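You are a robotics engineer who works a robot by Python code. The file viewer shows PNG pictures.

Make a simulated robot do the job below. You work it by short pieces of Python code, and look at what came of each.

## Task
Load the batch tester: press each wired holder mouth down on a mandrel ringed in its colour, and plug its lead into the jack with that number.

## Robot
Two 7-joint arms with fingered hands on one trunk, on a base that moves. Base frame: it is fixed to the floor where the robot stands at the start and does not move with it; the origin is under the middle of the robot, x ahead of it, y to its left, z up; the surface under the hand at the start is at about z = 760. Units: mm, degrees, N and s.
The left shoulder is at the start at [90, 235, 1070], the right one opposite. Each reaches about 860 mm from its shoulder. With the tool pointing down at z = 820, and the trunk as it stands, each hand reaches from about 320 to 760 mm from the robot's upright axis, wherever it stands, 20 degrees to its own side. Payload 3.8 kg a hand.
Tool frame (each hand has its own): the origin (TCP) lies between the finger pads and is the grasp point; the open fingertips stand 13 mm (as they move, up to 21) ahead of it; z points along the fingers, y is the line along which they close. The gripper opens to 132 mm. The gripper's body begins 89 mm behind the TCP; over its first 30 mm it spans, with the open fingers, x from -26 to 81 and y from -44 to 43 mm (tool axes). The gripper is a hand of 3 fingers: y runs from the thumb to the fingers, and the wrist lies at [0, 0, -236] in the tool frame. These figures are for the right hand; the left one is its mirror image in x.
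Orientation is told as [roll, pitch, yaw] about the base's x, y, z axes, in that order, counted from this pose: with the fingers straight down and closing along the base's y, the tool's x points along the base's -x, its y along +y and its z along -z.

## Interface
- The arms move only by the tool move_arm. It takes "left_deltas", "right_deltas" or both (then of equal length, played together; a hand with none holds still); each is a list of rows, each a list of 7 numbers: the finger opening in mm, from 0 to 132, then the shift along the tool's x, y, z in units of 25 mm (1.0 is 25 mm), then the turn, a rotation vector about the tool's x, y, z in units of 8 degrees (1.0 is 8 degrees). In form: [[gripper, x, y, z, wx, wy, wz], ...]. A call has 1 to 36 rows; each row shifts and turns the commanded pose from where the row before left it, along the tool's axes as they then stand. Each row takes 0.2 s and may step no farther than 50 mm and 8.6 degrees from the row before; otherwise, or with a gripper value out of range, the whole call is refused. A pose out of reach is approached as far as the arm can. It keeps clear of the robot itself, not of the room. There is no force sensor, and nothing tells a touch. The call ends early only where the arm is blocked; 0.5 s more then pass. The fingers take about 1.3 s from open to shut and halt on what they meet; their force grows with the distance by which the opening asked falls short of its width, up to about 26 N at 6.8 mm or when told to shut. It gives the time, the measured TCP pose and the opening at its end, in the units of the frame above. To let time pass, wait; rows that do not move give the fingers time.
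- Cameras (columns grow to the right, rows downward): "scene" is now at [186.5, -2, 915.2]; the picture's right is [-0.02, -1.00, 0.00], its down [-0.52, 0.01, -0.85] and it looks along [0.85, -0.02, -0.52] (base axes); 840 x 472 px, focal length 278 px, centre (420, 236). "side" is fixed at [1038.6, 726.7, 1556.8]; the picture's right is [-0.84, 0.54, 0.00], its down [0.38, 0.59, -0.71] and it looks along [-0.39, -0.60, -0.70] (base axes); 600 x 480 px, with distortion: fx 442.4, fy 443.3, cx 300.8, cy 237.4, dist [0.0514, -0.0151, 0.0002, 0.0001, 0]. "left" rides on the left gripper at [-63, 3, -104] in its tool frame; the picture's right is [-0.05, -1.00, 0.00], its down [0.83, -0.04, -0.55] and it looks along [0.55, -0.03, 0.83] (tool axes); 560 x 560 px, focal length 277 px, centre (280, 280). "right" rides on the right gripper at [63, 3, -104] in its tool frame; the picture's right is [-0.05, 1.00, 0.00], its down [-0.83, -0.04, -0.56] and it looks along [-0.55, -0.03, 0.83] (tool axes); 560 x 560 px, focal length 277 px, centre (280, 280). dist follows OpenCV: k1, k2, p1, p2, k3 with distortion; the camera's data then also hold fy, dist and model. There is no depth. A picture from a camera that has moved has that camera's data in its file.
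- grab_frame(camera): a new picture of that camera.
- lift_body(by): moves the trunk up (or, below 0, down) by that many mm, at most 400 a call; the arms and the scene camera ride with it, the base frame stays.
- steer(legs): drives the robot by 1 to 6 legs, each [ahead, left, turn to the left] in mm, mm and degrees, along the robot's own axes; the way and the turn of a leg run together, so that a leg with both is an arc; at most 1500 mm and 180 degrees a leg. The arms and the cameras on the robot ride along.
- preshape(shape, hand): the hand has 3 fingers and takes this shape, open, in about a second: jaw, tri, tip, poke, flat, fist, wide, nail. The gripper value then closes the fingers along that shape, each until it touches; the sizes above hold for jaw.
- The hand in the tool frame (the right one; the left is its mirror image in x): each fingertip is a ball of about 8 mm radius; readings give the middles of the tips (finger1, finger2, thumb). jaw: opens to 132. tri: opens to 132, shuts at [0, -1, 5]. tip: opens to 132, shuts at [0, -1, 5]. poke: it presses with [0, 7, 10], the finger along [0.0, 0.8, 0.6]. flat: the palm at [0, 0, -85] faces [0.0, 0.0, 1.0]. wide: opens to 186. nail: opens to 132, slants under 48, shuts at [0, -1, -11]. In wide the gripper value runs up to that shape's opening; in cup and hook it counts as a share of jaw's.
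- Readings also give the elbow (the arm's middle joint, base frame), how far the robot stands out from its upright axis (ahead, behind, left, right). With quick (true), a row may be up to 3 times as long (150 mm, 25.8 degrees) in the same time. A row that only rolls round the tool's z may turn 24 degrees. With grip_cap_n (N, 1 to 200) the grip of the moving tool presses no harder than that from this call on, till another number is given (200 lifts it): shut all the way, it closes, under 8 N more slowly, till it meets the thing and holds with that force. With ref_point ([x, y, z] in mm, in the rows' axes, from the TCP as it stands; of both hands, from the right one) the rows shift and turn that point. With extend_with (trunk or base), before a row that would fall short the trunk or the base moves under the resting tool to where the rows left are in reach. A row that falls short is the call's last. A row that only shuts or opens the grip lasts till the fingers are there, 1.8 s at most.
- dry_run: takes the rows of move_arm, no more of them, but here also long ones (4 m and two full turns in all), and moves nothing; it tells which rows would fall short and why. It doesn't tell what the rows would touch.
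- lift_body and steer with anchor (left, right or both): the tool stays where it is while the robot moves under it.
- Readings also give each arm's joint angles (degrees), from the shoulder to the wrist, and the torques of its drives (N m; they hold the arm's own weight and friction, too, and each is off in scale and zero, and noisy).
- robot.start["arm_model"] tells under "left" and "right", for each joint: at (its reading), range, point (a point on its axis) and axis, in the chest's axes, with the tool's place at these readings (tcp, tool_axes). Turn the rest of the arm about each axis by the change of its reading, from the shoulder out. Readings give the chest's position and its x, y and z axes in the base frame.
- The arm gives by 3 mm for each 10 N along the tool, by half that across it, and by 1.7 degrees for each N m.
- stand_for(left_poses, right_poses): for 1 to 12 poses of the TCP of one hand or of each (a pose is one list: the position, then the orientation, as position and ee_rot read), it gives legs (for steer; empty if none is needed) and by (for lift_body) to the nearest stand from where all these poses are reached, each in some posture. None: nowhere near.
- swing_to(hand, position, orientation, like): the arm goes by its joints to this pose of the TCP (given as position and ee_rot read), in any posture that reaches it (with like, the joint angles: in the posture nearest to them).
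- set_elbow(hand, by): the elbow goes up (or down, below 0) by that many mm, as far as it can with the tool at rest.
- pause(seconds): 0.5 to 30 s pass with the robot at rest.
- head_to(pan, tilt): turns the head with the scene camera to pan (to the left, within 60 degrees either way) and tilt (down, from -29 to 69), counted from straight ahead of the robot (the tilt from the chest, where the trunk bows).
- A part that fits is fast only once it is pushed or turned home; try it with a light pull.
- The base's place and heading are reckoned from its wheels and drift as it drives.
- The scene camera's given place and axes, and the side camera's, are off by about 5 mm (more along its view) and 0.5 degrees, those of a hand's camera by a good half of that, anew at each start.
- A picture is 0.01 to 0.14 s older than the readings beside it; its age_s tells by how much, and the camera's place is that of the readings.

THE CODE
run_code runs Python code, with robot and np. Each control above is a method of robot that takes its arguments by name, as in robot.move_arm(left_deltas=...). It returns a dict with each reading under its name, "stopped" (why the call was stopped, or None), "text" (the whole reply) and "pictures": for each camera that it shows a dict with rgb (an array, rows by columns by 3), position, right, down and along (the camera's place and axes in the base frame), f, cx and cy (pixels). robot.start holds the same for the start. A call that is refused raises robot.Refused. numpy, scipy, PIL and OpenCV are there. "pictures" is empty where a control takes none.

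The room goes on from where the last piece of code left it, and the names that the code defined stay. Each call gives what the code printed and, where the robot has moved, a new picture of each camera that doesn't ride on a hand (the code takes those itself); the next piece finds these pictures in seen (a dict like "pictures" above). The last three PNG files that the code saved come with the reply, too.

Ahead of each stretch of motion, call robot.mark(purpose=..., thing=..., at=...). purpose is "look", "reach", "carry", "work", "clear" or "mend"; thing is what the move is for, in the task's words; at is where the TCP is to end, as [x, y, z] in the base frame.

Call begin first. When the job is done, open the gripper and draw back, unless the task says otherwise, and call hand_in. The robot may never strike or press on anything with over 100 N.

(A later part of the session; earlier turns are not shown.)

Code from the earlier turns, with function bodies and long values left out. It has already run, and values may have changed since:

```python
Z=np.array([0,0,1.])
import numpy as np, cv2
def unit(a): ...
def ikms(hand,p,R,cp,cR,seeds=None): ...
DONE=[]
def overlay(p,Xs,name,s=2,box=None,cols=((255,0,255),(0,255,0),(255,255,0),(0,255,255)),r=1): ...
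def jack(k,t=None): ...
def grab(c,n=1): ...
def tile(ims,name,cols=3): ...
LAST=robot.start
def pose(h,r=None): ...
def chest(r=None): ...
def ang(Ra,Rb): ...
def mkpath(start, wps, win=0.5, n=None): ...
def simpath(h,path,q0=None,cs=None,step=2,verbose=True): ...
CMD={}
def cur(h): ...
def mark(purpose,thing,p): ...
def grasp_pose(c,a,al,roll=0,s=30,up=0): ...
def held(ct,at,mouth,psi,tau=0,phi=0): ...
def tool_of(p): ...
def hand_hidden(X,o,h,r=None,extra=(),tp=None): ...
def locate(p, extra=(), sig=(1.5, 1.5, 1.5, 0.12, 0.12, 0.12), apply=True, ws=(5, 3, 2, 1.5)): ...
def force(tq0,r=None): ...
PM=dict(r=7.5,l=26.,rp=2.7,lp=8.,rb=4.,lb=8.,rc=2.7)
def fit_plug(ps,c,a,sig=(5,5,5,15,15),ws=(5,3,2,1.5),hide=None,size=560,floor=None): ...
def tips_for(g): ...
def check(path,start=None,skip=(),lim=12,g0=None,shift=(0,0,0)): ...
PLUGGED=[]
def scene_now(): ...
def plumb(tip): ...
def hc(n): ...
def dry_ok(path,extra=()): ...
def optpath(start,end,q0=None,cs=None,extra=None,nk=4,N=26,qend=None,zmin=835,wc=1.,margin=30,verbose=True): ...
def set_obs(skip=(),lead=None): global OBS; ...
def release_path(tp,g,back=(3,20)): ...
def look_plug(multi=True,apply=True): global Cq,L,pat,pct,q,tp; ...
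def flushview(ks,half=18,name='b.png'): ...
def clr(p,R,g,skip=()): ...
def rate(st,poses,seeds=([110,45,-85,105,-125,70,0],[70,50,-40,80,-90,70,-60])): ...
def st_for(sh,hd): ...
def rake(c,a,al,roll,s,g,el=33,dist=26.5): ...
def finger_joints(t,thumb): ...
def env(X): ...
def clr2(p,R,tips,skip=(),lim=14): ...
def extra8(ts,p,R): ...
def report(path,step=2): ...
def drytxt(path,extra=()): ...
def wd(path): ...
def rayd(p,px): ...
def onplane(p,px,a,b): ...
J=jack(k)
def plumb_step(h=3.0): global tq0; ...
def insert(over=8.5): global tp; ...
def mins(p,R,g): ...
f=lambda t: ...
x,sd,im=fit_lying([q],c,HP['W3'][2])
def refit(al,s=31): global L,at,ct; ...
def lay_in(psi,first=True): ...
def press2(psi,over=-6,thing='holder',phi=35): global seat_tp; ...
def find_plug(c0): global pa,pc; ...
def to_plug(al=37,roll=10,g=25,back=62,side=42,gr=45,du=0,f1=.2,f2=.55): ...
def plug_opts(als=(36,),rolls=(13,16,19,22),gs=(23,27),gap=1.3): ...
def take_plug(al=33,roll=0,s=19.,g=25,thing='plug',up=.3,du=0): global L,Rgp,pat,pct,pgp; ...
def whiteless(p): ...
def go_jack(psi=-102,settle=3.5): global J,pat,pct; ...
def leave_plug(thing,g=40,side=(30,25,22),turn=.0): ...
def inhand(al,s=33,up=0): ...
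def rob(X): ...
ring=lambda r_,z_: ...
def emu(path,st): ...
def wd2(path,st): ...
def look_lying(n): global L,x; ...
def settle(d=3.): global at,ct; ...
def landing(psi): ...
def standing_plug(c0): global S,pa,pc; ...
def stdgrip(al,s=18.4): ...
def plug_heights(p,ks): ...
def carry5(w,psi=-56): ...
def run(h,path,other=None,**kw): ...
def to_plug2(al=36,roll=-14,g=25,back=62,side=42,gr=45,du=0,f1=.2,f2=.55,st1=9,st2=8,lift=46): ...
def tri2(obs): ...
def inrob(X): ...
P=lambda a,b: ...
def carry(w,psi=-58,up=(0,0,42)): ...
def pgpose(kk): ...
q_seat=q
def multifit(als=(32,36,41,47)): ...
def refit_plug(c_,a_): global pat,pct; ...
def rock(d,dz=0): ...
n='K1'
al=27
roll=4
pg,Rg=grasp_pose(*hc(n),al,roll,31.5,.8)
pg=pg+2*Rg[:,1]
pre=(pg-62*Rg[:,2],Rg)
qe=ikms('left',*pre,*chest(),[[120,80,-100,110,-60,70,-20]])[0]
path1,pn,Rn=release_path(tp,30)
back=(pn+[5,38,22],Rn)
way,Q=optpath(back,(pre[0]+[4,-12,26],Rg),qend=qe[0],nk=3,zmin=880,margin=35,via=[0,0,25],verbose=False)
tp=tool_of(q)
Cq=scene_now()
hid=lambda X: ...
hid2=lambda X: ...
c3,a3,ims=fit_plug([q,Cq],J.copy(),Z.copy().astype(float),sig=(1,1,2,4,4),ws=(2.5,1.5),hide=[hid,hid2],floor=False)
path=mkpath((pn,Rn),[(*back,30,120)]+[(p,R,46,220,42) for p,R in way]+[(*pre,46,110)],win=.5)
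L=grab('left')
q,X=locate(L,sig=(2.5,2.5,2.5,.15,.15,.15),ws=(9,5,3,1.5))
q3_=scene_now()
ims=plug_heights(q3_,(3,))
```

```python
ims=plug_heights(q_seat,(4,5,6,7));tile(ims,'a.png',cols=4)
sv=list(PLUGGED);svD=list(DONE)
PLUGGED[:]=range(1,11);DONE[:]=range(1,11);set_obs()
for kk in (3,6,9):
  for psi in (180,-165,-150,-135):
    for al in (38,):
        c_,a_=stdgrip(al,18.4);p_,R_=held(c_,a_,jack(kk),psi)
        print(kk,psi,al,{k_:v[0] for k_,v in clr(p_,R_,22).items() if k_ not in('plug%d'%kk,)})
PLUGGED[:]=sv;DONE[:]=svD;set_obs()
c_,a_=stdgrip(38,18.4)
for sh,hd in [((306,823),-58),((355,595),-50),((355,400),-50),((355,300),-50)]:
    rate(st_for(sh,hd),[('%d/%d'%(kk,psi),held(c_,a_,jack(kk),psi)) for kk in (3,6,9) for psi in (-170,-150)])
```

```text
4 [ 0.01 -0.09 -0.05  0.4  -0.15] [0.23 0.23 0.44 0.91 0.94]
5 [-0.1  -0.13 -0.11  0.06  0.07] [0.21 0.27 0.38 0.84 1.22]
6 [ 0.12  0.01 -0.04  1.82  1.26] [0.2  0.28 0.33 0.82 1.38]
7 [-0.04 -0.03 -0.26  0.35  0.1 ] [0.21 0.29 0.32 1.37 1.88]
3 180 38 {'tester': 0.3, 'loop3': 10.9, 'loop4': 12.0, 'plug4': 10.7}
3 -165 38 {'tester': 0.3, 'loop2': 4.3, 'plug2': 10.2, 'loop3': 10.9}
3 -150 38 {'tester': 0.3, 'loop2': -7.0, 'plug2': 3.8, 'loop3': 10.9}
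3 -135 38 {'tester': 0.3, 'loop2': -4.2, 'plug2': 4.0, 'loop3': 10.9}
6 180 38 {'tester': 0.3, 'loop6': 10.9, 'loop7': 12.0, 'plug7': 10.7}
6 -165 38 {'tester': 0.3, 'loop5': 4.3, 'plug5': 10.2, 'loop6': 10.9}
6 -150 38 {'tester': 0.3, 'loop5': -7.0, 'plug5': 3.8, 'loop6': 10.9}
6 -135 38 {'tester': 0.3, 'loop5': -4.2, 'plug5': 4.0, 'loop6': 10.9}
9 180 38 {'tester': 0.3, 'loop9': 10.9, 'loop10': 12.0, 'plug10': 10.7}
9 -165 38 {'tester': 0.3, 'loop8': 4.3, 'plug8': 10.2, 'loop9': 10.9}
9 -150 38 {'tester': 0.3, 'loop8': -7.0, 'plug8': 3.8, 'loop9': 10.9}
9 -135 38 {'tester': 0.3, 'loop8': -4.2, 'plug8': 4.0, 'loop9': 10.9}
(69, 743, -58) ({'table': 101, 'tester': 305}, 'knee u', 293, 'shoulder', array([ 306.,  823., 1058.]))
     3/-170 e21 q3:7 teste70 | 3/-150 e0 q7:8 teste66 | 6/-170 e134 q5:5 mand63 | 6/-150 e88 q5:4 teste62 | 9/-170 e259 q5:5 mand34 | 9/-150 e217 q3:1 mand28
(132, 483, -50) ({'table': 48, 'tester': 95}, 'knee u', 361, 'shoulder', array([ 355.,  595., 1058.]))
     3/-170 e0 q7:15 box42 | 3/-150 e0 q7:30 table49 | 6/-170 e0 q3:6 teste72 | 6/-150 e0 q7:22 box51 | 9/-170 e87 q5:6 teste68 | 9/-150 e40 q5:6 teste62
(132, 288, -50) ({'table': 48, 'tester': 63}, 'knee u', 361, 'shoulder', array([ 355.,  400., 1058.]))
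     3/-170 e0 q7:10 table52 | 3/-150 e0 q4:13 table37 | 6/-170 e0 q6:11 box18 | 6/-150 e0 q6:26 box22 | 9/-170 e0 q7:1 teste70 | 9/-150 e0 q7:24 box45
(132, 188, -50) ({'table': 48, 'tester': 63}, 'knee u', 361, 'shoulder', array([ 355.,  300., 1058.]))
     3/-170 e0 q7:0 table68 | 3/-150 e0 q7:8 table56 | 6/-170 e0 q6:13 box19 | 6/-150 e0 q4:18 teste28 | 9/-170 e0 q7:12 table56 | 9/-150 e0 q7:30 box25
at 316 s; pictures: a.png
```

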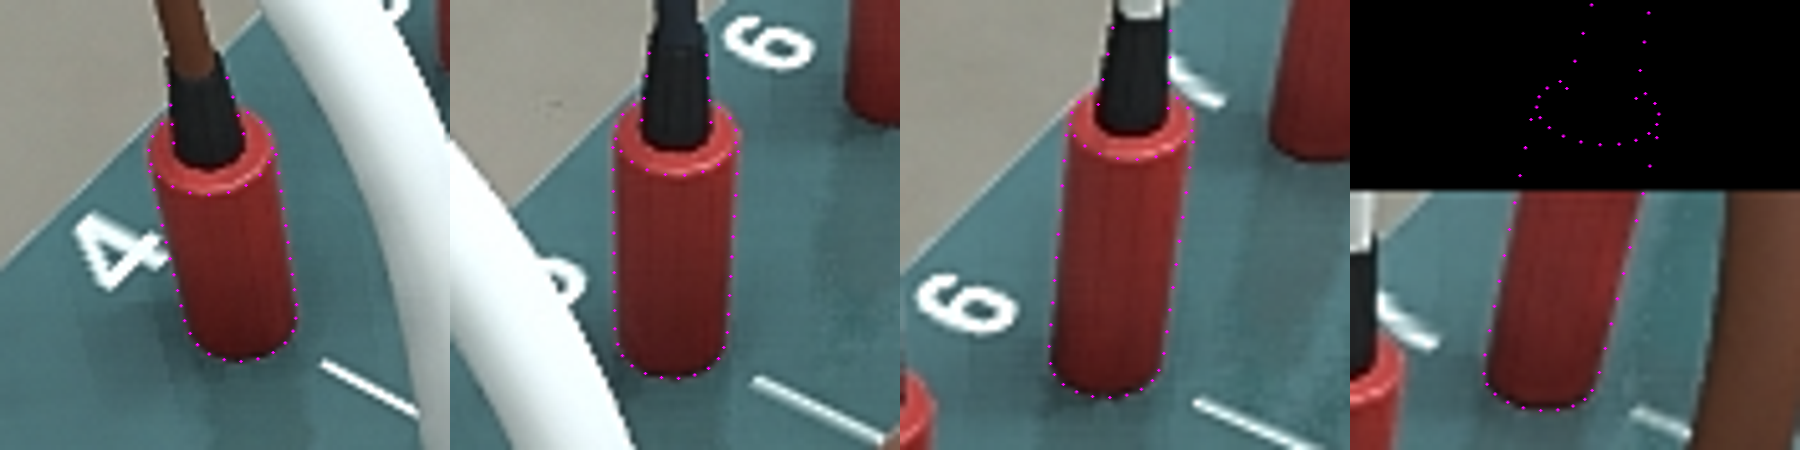

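```python
k=3;J=jack(3);set_obs()
xK1=x.copy();preK1=cur('left')
c4=np.array([16.4,-3.4,14.9]);a4=unit(np.array([-.8,.21,-.56]))
pG,RG=held(c4,a4,J,-103)
print(np.round(pG),np.round(RG[:,2],2),[(pG+RG@t-J).round(1).tolist() for t in tips_for(26)],clr(pG,RG,26))
prG=(pG+[6,40,30],RG)
qe=ikms('left',*prG,*chest(),[[121,60,-104,95,-100,30,-80]])[0];print(np.round(qe[0]),qe[1:])
way,Q=optpath((preK1[0]+[4,-8,28],preK1[1]),(prG[0]+[0,18,10],RG),qend=qe[0],nk=3,zmin=880,margin=35,via=[0,0,25],verbose=False)
path=mkpath(cur('left'),[(p,R,28,220,42) for p,R in way]+[(*prG,28,120)],win=.5)
print(len(path),wd(path));check(path+[(pG,RG,26)]);simpath('left',path,step=3);print(drytxt(path,[(pG,RG,26)]))
```

```text
[481. 225. 832.] [-0.19 -0.81 -0.56] [[13.9, -14.0, 33.6], [22.7, -2.7, 14.4], [-20.6, 7.6, 15.4]] {'tester': (5.8, [12, 21, 5]), 'loop3': (8.8, [-12, 21, 5]), 'plug3': (6.4, [-12, 21, 5])}
[ 104.   74.  -87.  110. -126.   20.  -64.] (np.float64(0.0013528792259521472), ('tester', 'hand', 77), np.float64(0.025522139692347096))
20 [420, 426, 423, 417, 410, 404, 401, 404, 412, 429]
hand clearance {'loop3': (2.7, 20, [-12, 21, 5]), 'plug3': (6.4, 20, [-12, 21, 5]), 'tester': (5.8, 20, [12, 21, 5])}
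2 [437. 421. 874.] [ 139.   76. -116.  112.  -51.   52.    2.] e0.0 ('tester', 'cam', 126) [ 608.  724. 1198.]
5 [450. 388. 887.] [ 141.   76. -115.  113.  -63.   47.  -10.] e0.0 ('mand', 'hand', 149) [ 605.  723. 1204.]
8 [462. 356. 887.] [ 140.   76. -115.  116.  -79.   39.  -20.] e0.0 ('mand', 'hand', 140) [ 605.  722. 1203.]
11 [472. 328. 884.] [ 137.   76. -116.  117.  -98.   29.  -27.] e0.0 ('mand', 'hand', 127) [ 610.  721. 1192.]
14 [481. 302. 880.] [ 130.   77. -113.  117. -121.   21.  -34.] e0.0 ('tester', 'hand', 109) [ 618.  722. 1169.]
17 [487. 278. 869.] [ 120.   76. -107.  113. -140.   15.  -41.] e0.0 ('tester', 'hand', 85) [ 626.  718. 1135.]
19 [487. 265. 862.] [ 118.   74. -106.  110. -142.   14.  -42.] e0.0 ('tester', 'hand', 77) [ 624.  707. 1128.]
every row is in reach
at 316 s; pictures: scene, side
```

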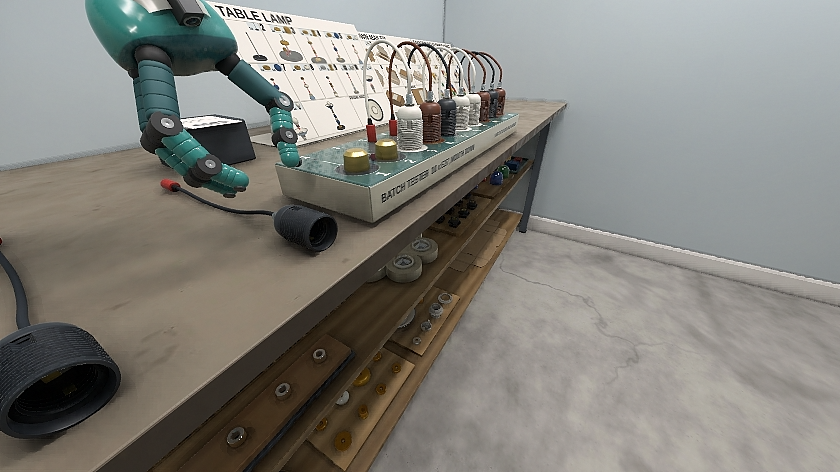

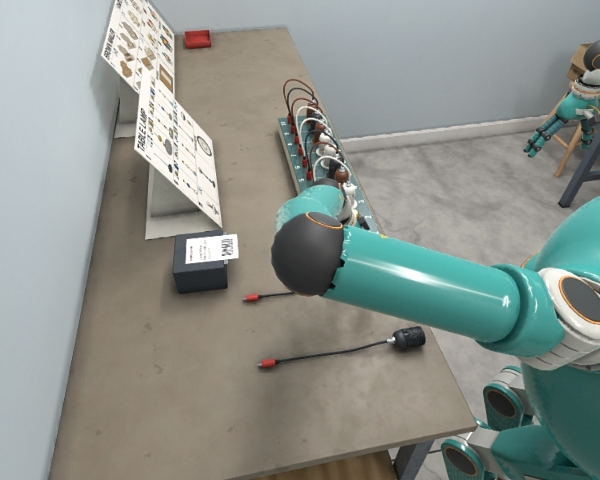

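```python
def grip2(al,ry=.2,s=19.3,y0=.3):
    a_=unit(np.array([-np.cos(np.radians(al)),ry,-np.sin(np.radians(al))]));return np.array([.6,y0,4.3])-s*a_,a_
for al in (36,40):
  for psi in (-103,-96,-90):
    c4,a4=grip2(al);pG,RG=held(c4,a4,J,psi);qe=ikms('left',pG+[6,40,30],RG,*chest(),[[121,60,-104,95,-100,30,-80]])[0]
    print(al,psi,np.round(qe[0]),[(pG+RG@t-J).round(1).tolist() for t in tips_for(9)],{k_:v[0] for k_,v in clr(pG,RG,26).items()})
```

```text
36 -103 [ 106.   74.  -89.  109. -124.   21.  -64.] [[6.8, -11.0, 31.5], [15.4, 0.8, 12.4], [-12.4, 4.7, 17.3]] {'tester': 5.5, 'loop3': 9.3, 'plug3': 6.1}
36 -96 [ 102.   73.  -83.  113. -137.   30.  -48.] [[8.1, -10.1, 31.5], [15.2, 2.7, 12.4], [-12.9, 3.1, 17.3]] {'tester': 5.5, 'm2': 10.4, 'loop3': 9.3, 'plug3': 6.1}
36 -90 [ 101.   72.  -82.  115. -144.   38.  -38.] [[9.1, -9.2, 31.5], [14.9, 4.2, 12.4], [-13.2, 1.8, 17.3]] {'tester': 5.5, 'm2': 8.3, 'loop3': 9.3, 'plug3': 6.1}
40 -103 [ 114.   73.  -96.  108. -116.   22.  -69.] [[6.4, -11.8, 30.9], [15.6, 1.1, 12.9], [-12.3, 4.9, 17.3]] {'tester': 5.9, 'loop3': 9.7, 'plug3': 6.1}
40 -96 [ 109.   72.  -89.  112. -129.   31.  -52.] [[7.8, -10.9, 30.9], [15.4, 3.0, 12.9], [-12.8, 3.4, 17.3]] {'tester': 5.9, 'm2': 12.8, 'loop3': 9.7, 'plug3': 6.1}
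40 -90 [ 112.   71.  -93.  114. -138.   36.  -38.] [[8.9, -10.1, 30.9], [15.0, 4.6, 12.9], [-13.1, 2.0, 17.3]] {'tester': 5.9, 'm2': 10.7, 'loop3': 9.7, 'plug3': 6.1}
at 316 s; pictures: none, as the robot has not moved
```

```python
c4,a4=grip2(38,.18,19.0);pG,RG=held(c4,a4,J,-96);prG=(pG+[3,40,28],RG)
qe=ikms('left',*prG,*chest(),[[115,70,-95,110,-125,30,-55]])[0]
way,Q=optpath((preK1[0]+[4,-8,28],preK1[1]),(prG[0]+[0,18,10],RG),qend=qe[0],nk=3,zmin=880,margin=35,via=[0,0,25],verbose=False)
path=mkpath(cur('left'),[(p,R,26,220,42) for p,R in way]+[(*prG,26,120)],win=.5);check(path+[(pG,RG,26)]);dry_ok(path,[(pG,RG,26)])
mark('mend','plug of holder 3 (leans in its jack)',pG);r=run('left',path)
L=grab('left',3);q,X=locate(L,sig=(2.5,2.5,2.5,.15,.15,.15),ws=(9,5,3,1.5));tp=tool_of(q);Cq=scene_now()
hid=lambda X:hand_hidden(X,q['position'],'left',tp=tp)
hid2=lambda X:hand_hidden(X,Cq['position'],'left',tp=tp)
c3,a3,ims=fit_plug([q,Cq],J.copy(),np.array([.04,0,1.]),sig=(1,1,2,4,4),ws=(2.5,1.5),hide=[hid,hid2],floor=False);print('base-J',c3-J)
tile([overlay(q,[X],None,1.0)]+ims,'a.png')
```

```text
hand clearance {'loop3': (5.0, 19, [-12, 21, 5]), 'plug3': (6.2, 19, [0, -22, 4]), 'tester': (5.0, 19, [12, 21, 5])}
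19 rows: every row is in reach
t 320.7 stopped None | tcp [483.87 264.58 860.46] z [-0.08 -0.79 -0.61] grip 26.3 q [123.8, 70.2, -111.2, 112.3, -148.3, 23.2, -24.4] elb [ 617.  691. 1150.]
   off cmd [-0.33 -0.45  1.04] 0.57 deg
locate n 232 true-cmd [2.53 1.24 1.66 0.23 0.04 0.16] pic-cmd [ 2.69 -0.29  1.78] sd [0.38 0.23 0.18]
plug mid [481.59 221.66 822.9 ] axis [0.06 0.   1.  ] az 5 el 87 tip [480.41 221.57 801.54] sd [0.1  0.25 0.33 0.5  0.96]
base-J [-0.43 -0.29  0.53]
at 321 s; pictures: scene, side, a.png
```

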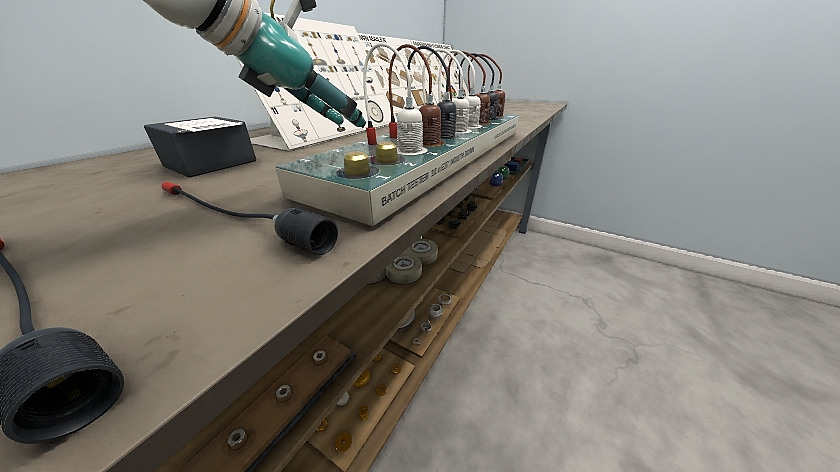

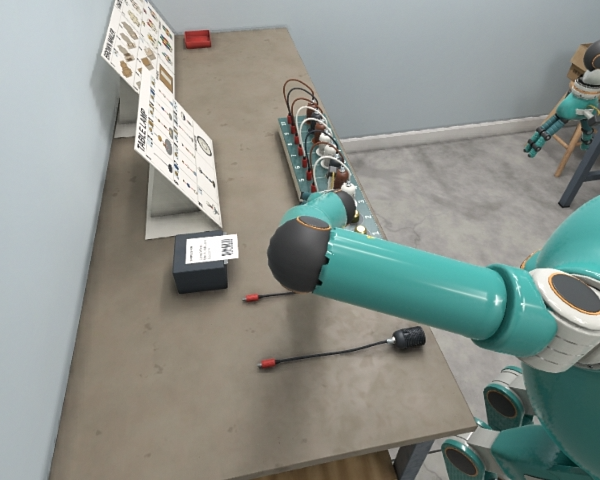

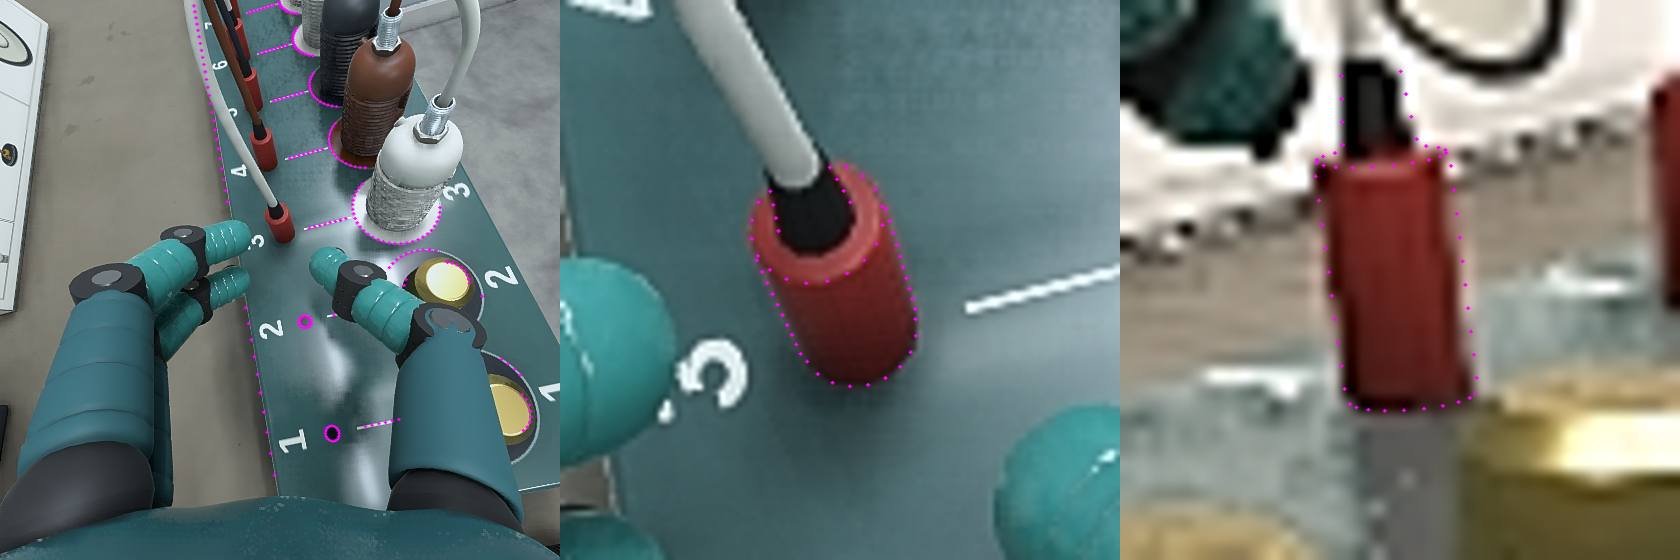

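```python
c_,a_,_=fit_plug([q,Cq],jack(4),np.array([.0,0,1.]),sig=(1,1,2,4,4),ws=(2.5,1.5),hide=[hid,hid2],floor=False);print('plug4 base-J',c_-jack(4))
pG,RG=held(c4,a4,J+[.3,0,.3],-96)
path=mkpath(cur('left'),[(pG+[1,17,12],RG,24,100),(pG,RG,22,50)],win=.35);path+=[(pG,RG,22)]
r=run('left',path);tq0=np.array(LAST['left_joint torques']);zo=pose('left')[0].copy()
r=run('left',[(pG,RG,0)]);print(r['left_fingertips'],'force',force(tq0),pose('left')[0]-zo)
pct,pat=c4.copy(),a4.copy();look_plug(False,apply=False);tpg=tp;z0=pose('left')[0].copy()
r=run('left',[(pG+[0,0,1.5],RG,0),(pG+[0,0,3],RG,0),(pG+[0,0,3],RG,0)]);print('pull: force',force(tq0),'moved',pose('left')[0]-z0)
look_plug(False,apply=False);print('true move',tp[0]-tpg[0]);flushview((3,4))
```

```text
plug mid [480.69 162.15 822.88] axis [-0.  0.  1.] az 143 el 90 tip [480.73 162.12 801.48] sd [0.11 0.36 0.35 0.57 1.28]
plug4 base-J [-0.58  0.23  0.48]
t 322.2 stopped None | tcp [479.58 224.11 830.86] z [-0.08 -0.79 -0.61] grip 21.3 q [117.8, 62.9, -106.1, 102.9, -147.0, 22.5, -27.6] elb [ 603.  654. 1115.]
   off cmd [-1.92 -0.92 -0.86] 0.41 deg
t 323.3 stopped None | tcp [479.4  224.04 830.86] z [-0.08 -0.79 -0.61] grip 9.2 q [117.8, 62.9, -106.1, 103.0, -147.1, 22.6, -27.6] elb [ 603.  654. 1115.]
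   off cmd [-2.1  -1.   -0.86] 0.41 deg
[[-11.6, 10.7, 4.1], [12.4, 10.8, 4.9], [-0.3, -11.1, 3.2]] force [-0.12  2.03  1.55] [-0.19 -0.07  0.  ]
locate n 177 true-cmd [-0.16 -0.19  0.11  0.02  0.02 -0.18] pic-cmd [0.05 0.63 0.29] sd [0.32 0.25 0.18]
plug in hand [15.11 -3.45 15.51] [-0.75  0.23 -0.62] alpha 38.2 s=18.7 at [1.09 0.93 3.95] sd [0.28 0.15 0.43 0.75 0.75]
tip-J [-0.81 -0.06 -7.69] axis [0.06 0.01 1.  ]
t 324.4 stopped None | tcp [479.32 223.69 831.96] z [-0.08 -0.79 -0.61] grip 8.4 q [118.1, 62.9, -106.4, 103.0, -146.5, 22.5, -27.8] elb [ 606.  651. 1117.]
   off cmd [-2.18 -1.35 -2.76] 0.41 deg
pull: force [-0.6   2.64 -5.22] moved [-0.08 -0.35  1.1 ]
locate n 187 true-cmd [-0.4  -0.62 -2.39  0.17  0.03 -0.13] pic-cmd [-0.84 -1.49 -2.79] sd [0.32 0.25 0.17]
plug in hand [15.82 -3.23 15.63] [-0.74  0.25 -0.63] alpha 38.9 s=18.7 at [2.05 1.47 3.89] sd [0.28 0.17 0.43 0.79 0.84]
tip-J [-0.84 -0.25 -7.76] axis [0.08 0.02 1.  ]
true move [-0.24 -0.43  0.5 ]
at 325 s; pictures: scene, side, a.png, b.png
```

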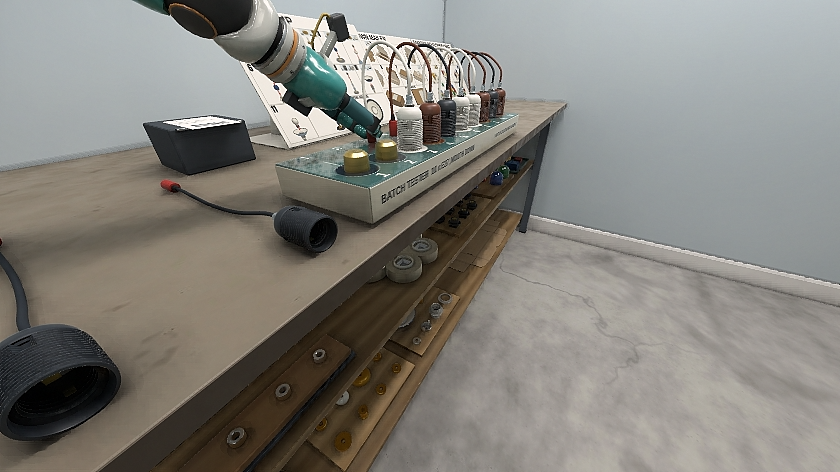

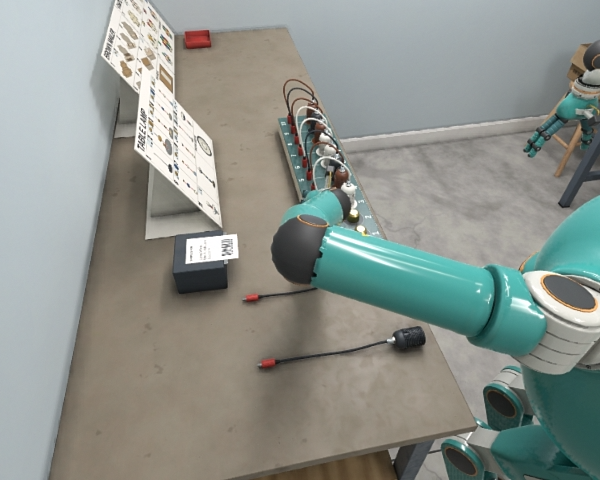

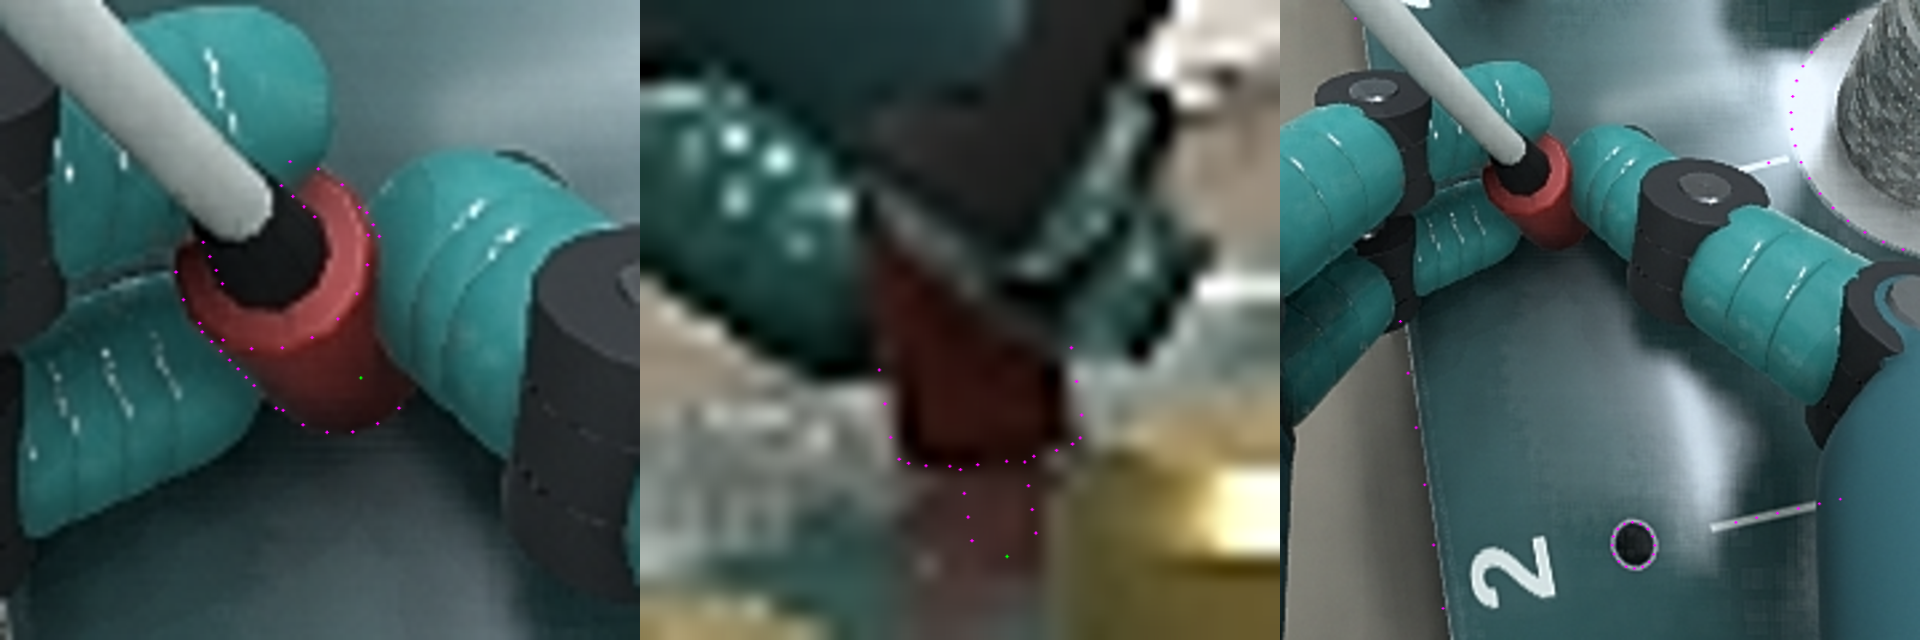

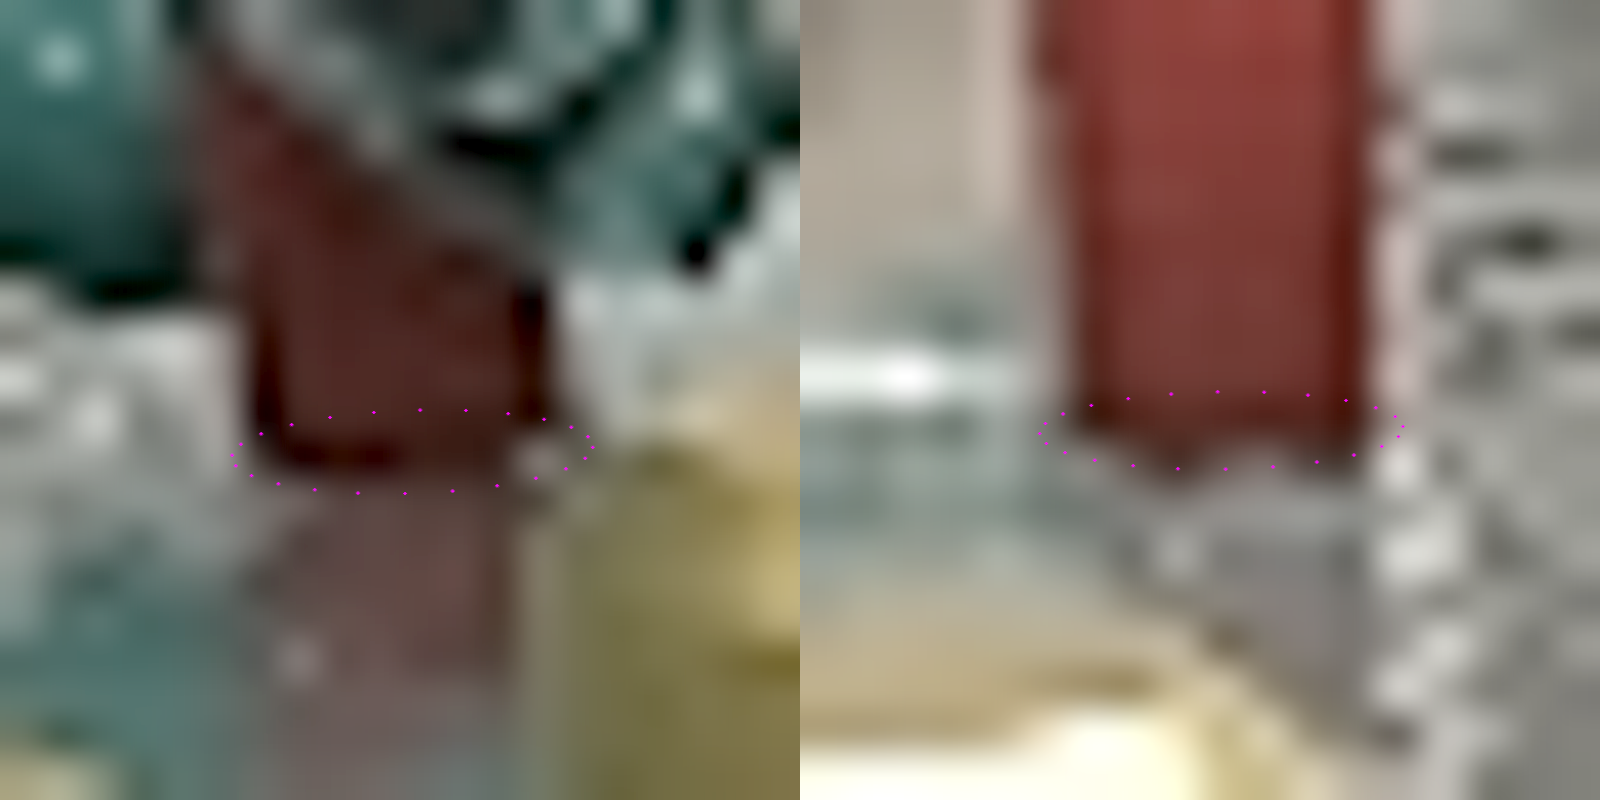

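```python
tipn=tp[0]+tp[1]@(pct-PM['lp']*pat);base=tp[0]+tp[1]@pct;print('base-J',base-J)
tgt=np.array([base[0]+.15,base[1],base[2]])-[0,0,PM['lp']]
P1=plumb(tgt);print(P1[0]-tp[0],ang(P1[1],tp[1]))
path=mkpath(cur('left'),[(*P1,0,15,10)],win=.2);r=run('left',path);print('force',force(tq0))
look_plug(False,apply=False);tpg=tp;z0=pose('left')[0].copy()
r=run('left',[(P1[0]+[0,0,1.5],P1[1],0),(P1[0]+[0,0,3.2],P1[1],0),(P1[0]+[0,0,3.2],P1[1],0)]);print('pull: force',force(tq0),'moved',pose('left')[0]-z0)
look_plug(False,apply=False);print('true move',tp[0]-tpg[0]);flushview((3,4))
```

```text
base-J [-0.13 -0.09  0.61]
[-1.74 -0.42 -0.04] 4.958466040015665
t 325.7 stopped None | tcp [476.59 221.58 831.56] z [-0.03 -0.78 -0.63] grip 8.4 q [120.3, 61.2, -108.0, 103.7, -145.9, 27.0, -29.8] elb [ 601.  643. 1123.]
   off cmd [-2.77 -2.42 -0.73] 0.33 deg
force [-0.12  3.95 -1.07]
locate n 180 true-cmd [-0.49 -0.01  0.28 -0.03  0.01 -0.18] pic-cmd [ 1.01 -1.3  -0.18] sd [0.31 0.23 0.16]
plug in hand [15.96 -3.23 15.81] [-0.73  0.27 -0.63] alpha 38.8 s=18.7 at [2.27 1.73 4.09] sd [0.29 0.17 0.44 0.78 0.83]
tip-J [-0.56 -0.17 -7.73] axis [ 0.01 -0.    1.  ]
t 326.3 stopped None | tcp [476.61 221.8  831.76] z [-0.03 -0.78 -0.63] grip 8.4 q [120.6, 61.2, -108.2, 103.8, -145.3, 27.0, -30.0] elb [ 599.  642. 1123.]
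   off cmd [-2.75 -2.2  -3.73] 0.46 deg
pull: force [ 0.01  3.19 -5.72] moved [0.02 0.22 0.2 ]
locate n 177 true-cmd [-0.43  0.09 -2.85  0.26  0.02 -0.14] pic-cmd [-0.28 -0.02 -2.31] sd [0.31 0.23 0.16]
plug in hand [15.73 -3.38 15.85] [-0.72  0.26 -0.64] alpha 39.8 s=18.7 at [2.25 1.58 3.87] sd [0.29 0.15 0.43 0.7  0.77]
tip-J [-0.75 -0.18 -7.56] axis [0.02 0.01 1.  ]
true move [0.06 0.1  0.07]
at 326 s; pictures: scene, side, a.png, b.png
```

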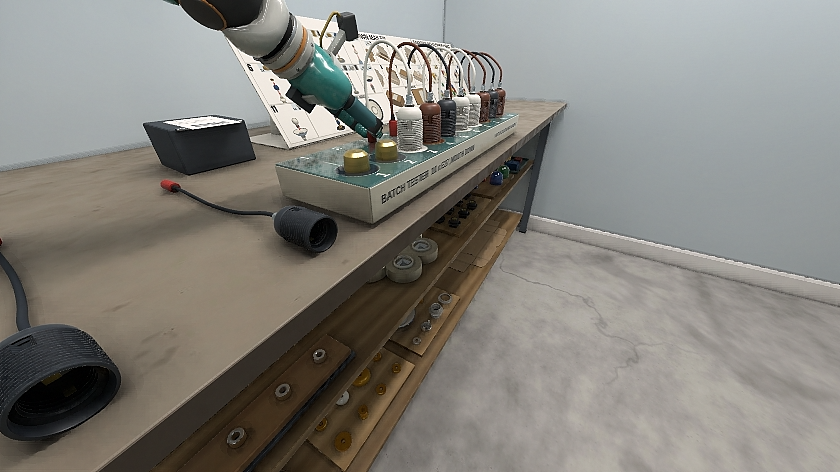

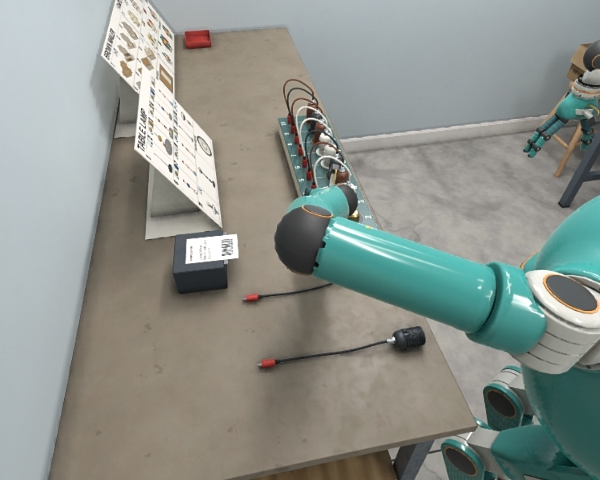

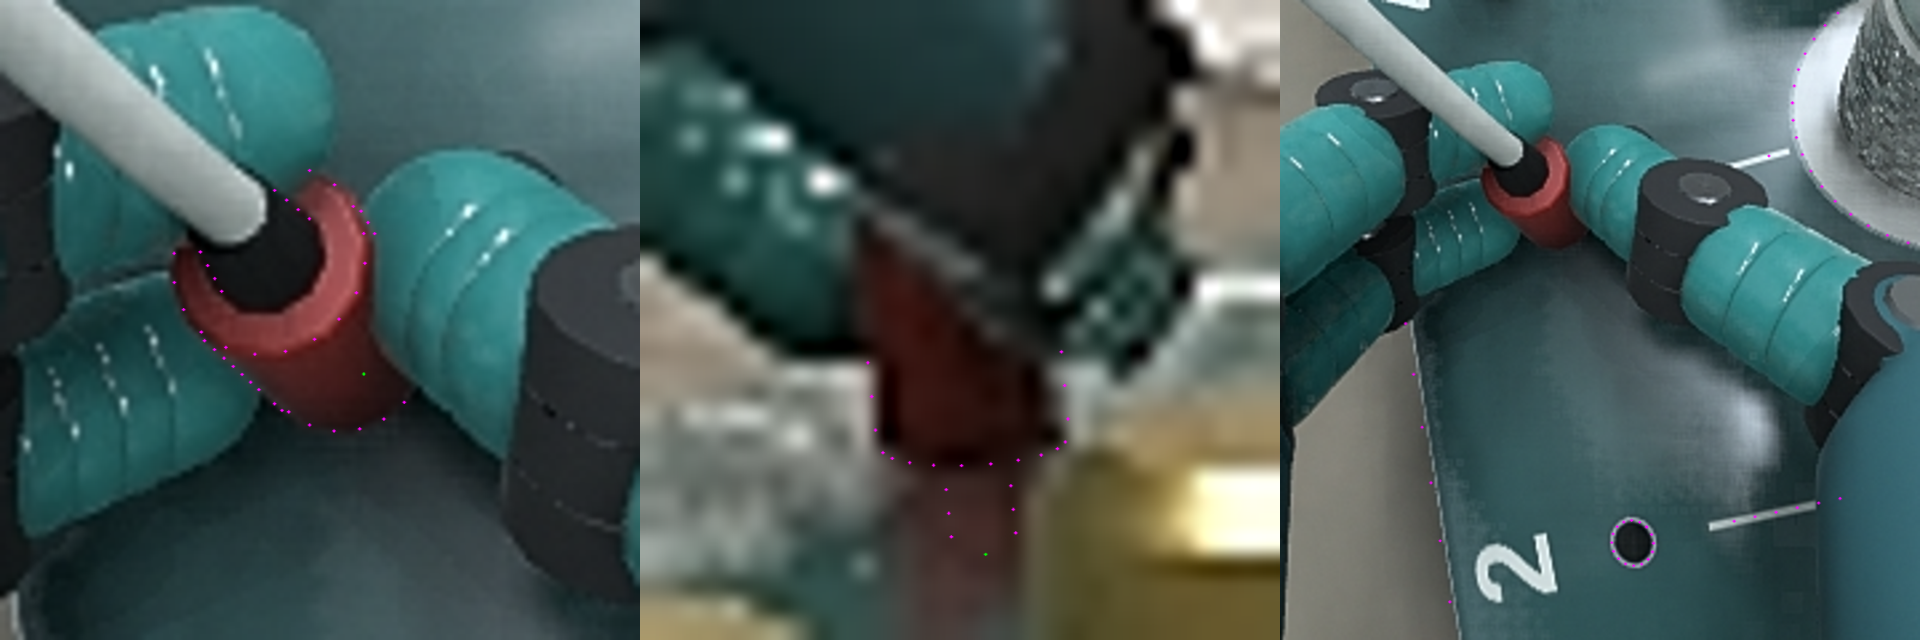

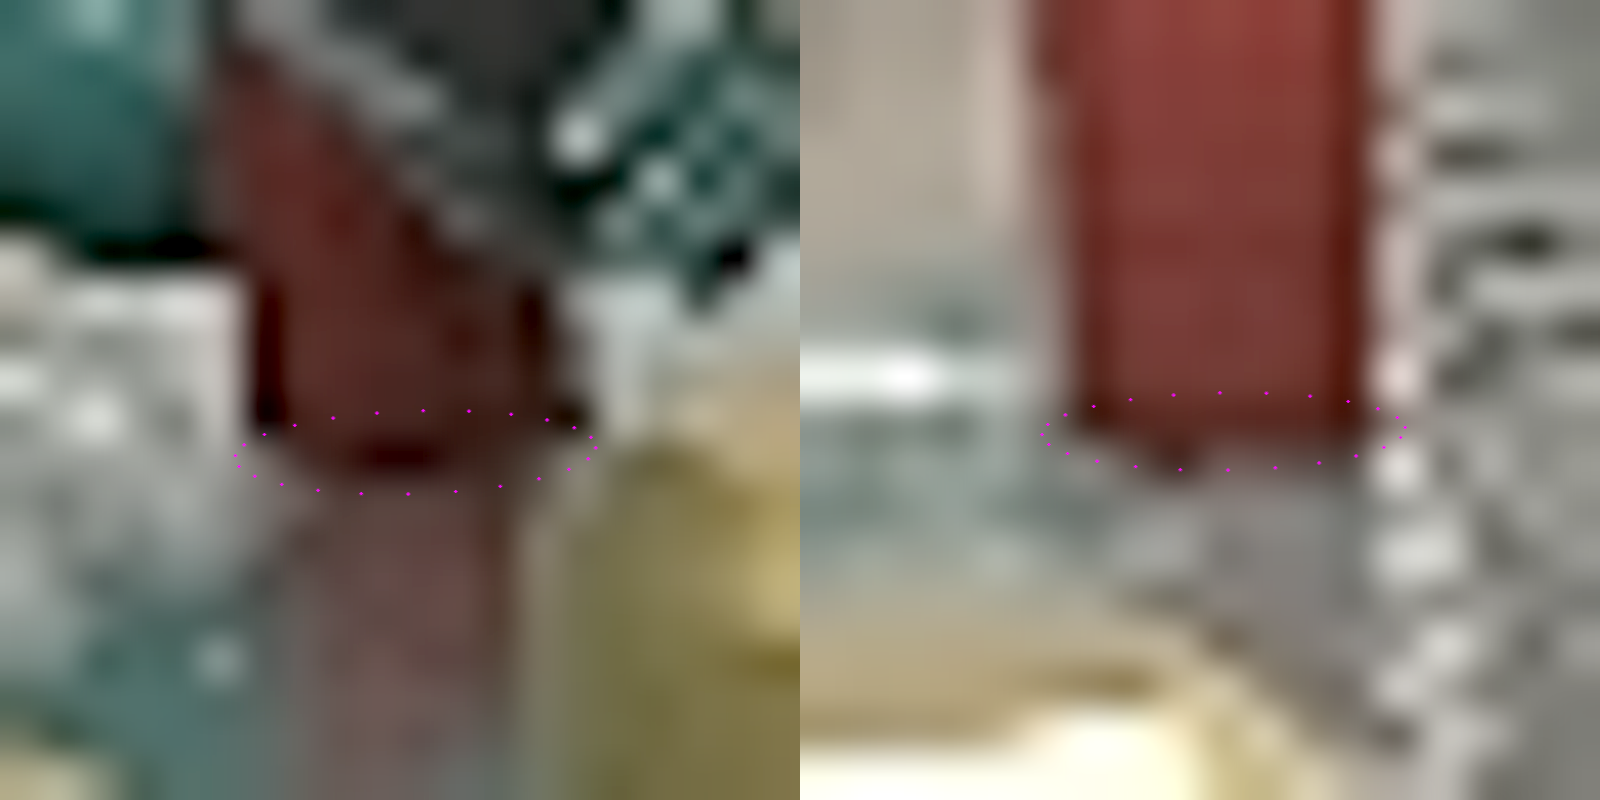

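```python
mark('work','plug of holder 3 into jack 3',P1[0]);z1=pose('left')[0].copy()
path=[(P1[0]+[0,0,z_],P1[1],0) for z_ in (0,-3,-6,-8.5,-11,-11)]
r=run('left',path);print('press: force',force(tq0),'moved',pose('left')[0]-z0,r['left_fingertips'])
sv=CMD['left'];CMD['left']=(tpg[0]-[0,0,1],tpg[1]);look_plug(False,apply=False);CMD['left']=sv;print('true move',tp[0]-tpg[0]);flushview((3,4))
t=np.array(LAST['left_fingertips']);print('tips over top',[(tp[0]+tp[1]@tt-J).round(1).tolist() for tt in t])
```

```text
t 327.6 stopped None | tcp [476.5  222.08 830.16] z [-0.02 -0.78 -0.62] grip 9.0 q [118.9, 61.1, -106.7, 103.6, -147.4, 27.5, -29.5] elb [ 602.  641. 1121.]
   off cmd [-2.85 -1.92  8.87] 0.78 deg
press: force [ 0.85  2.64 10.66] moved [-0.08  0.5  -1.4 ] [[-12.6, 7.3, 3.9], [11.8, 11.9, 5.4], [-0.3, -9.9, 2.8]]
locate n 179 true-cmd [-0.57 -0.93 -0.67 -0.38 -0.07 -0.03] pic-cmd [-0.75 -0.89 -0.19] sd [0.31 0.23 0.17]
plug in hand [16.2  -2.58 14.81] [-0.75  0.27 -0.61] alpha 37.4 s=18.7 at [2.2  2.39 3.45] sd [0.29 0.15 0.44 0.75 0.75]
tip-J [-0.32 -0.33 -8.77] axis [ 0.01 -0.02  1.  ]
true move [-0.57 -0.93 -1.67]
tips over top [[-0.7, -10.9, 30.3], [12.1, 0.8, 12.4], [-12.5, 1.2, 17.5]]
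at 328 s; pictures: scene, side, a.png, b.png
```

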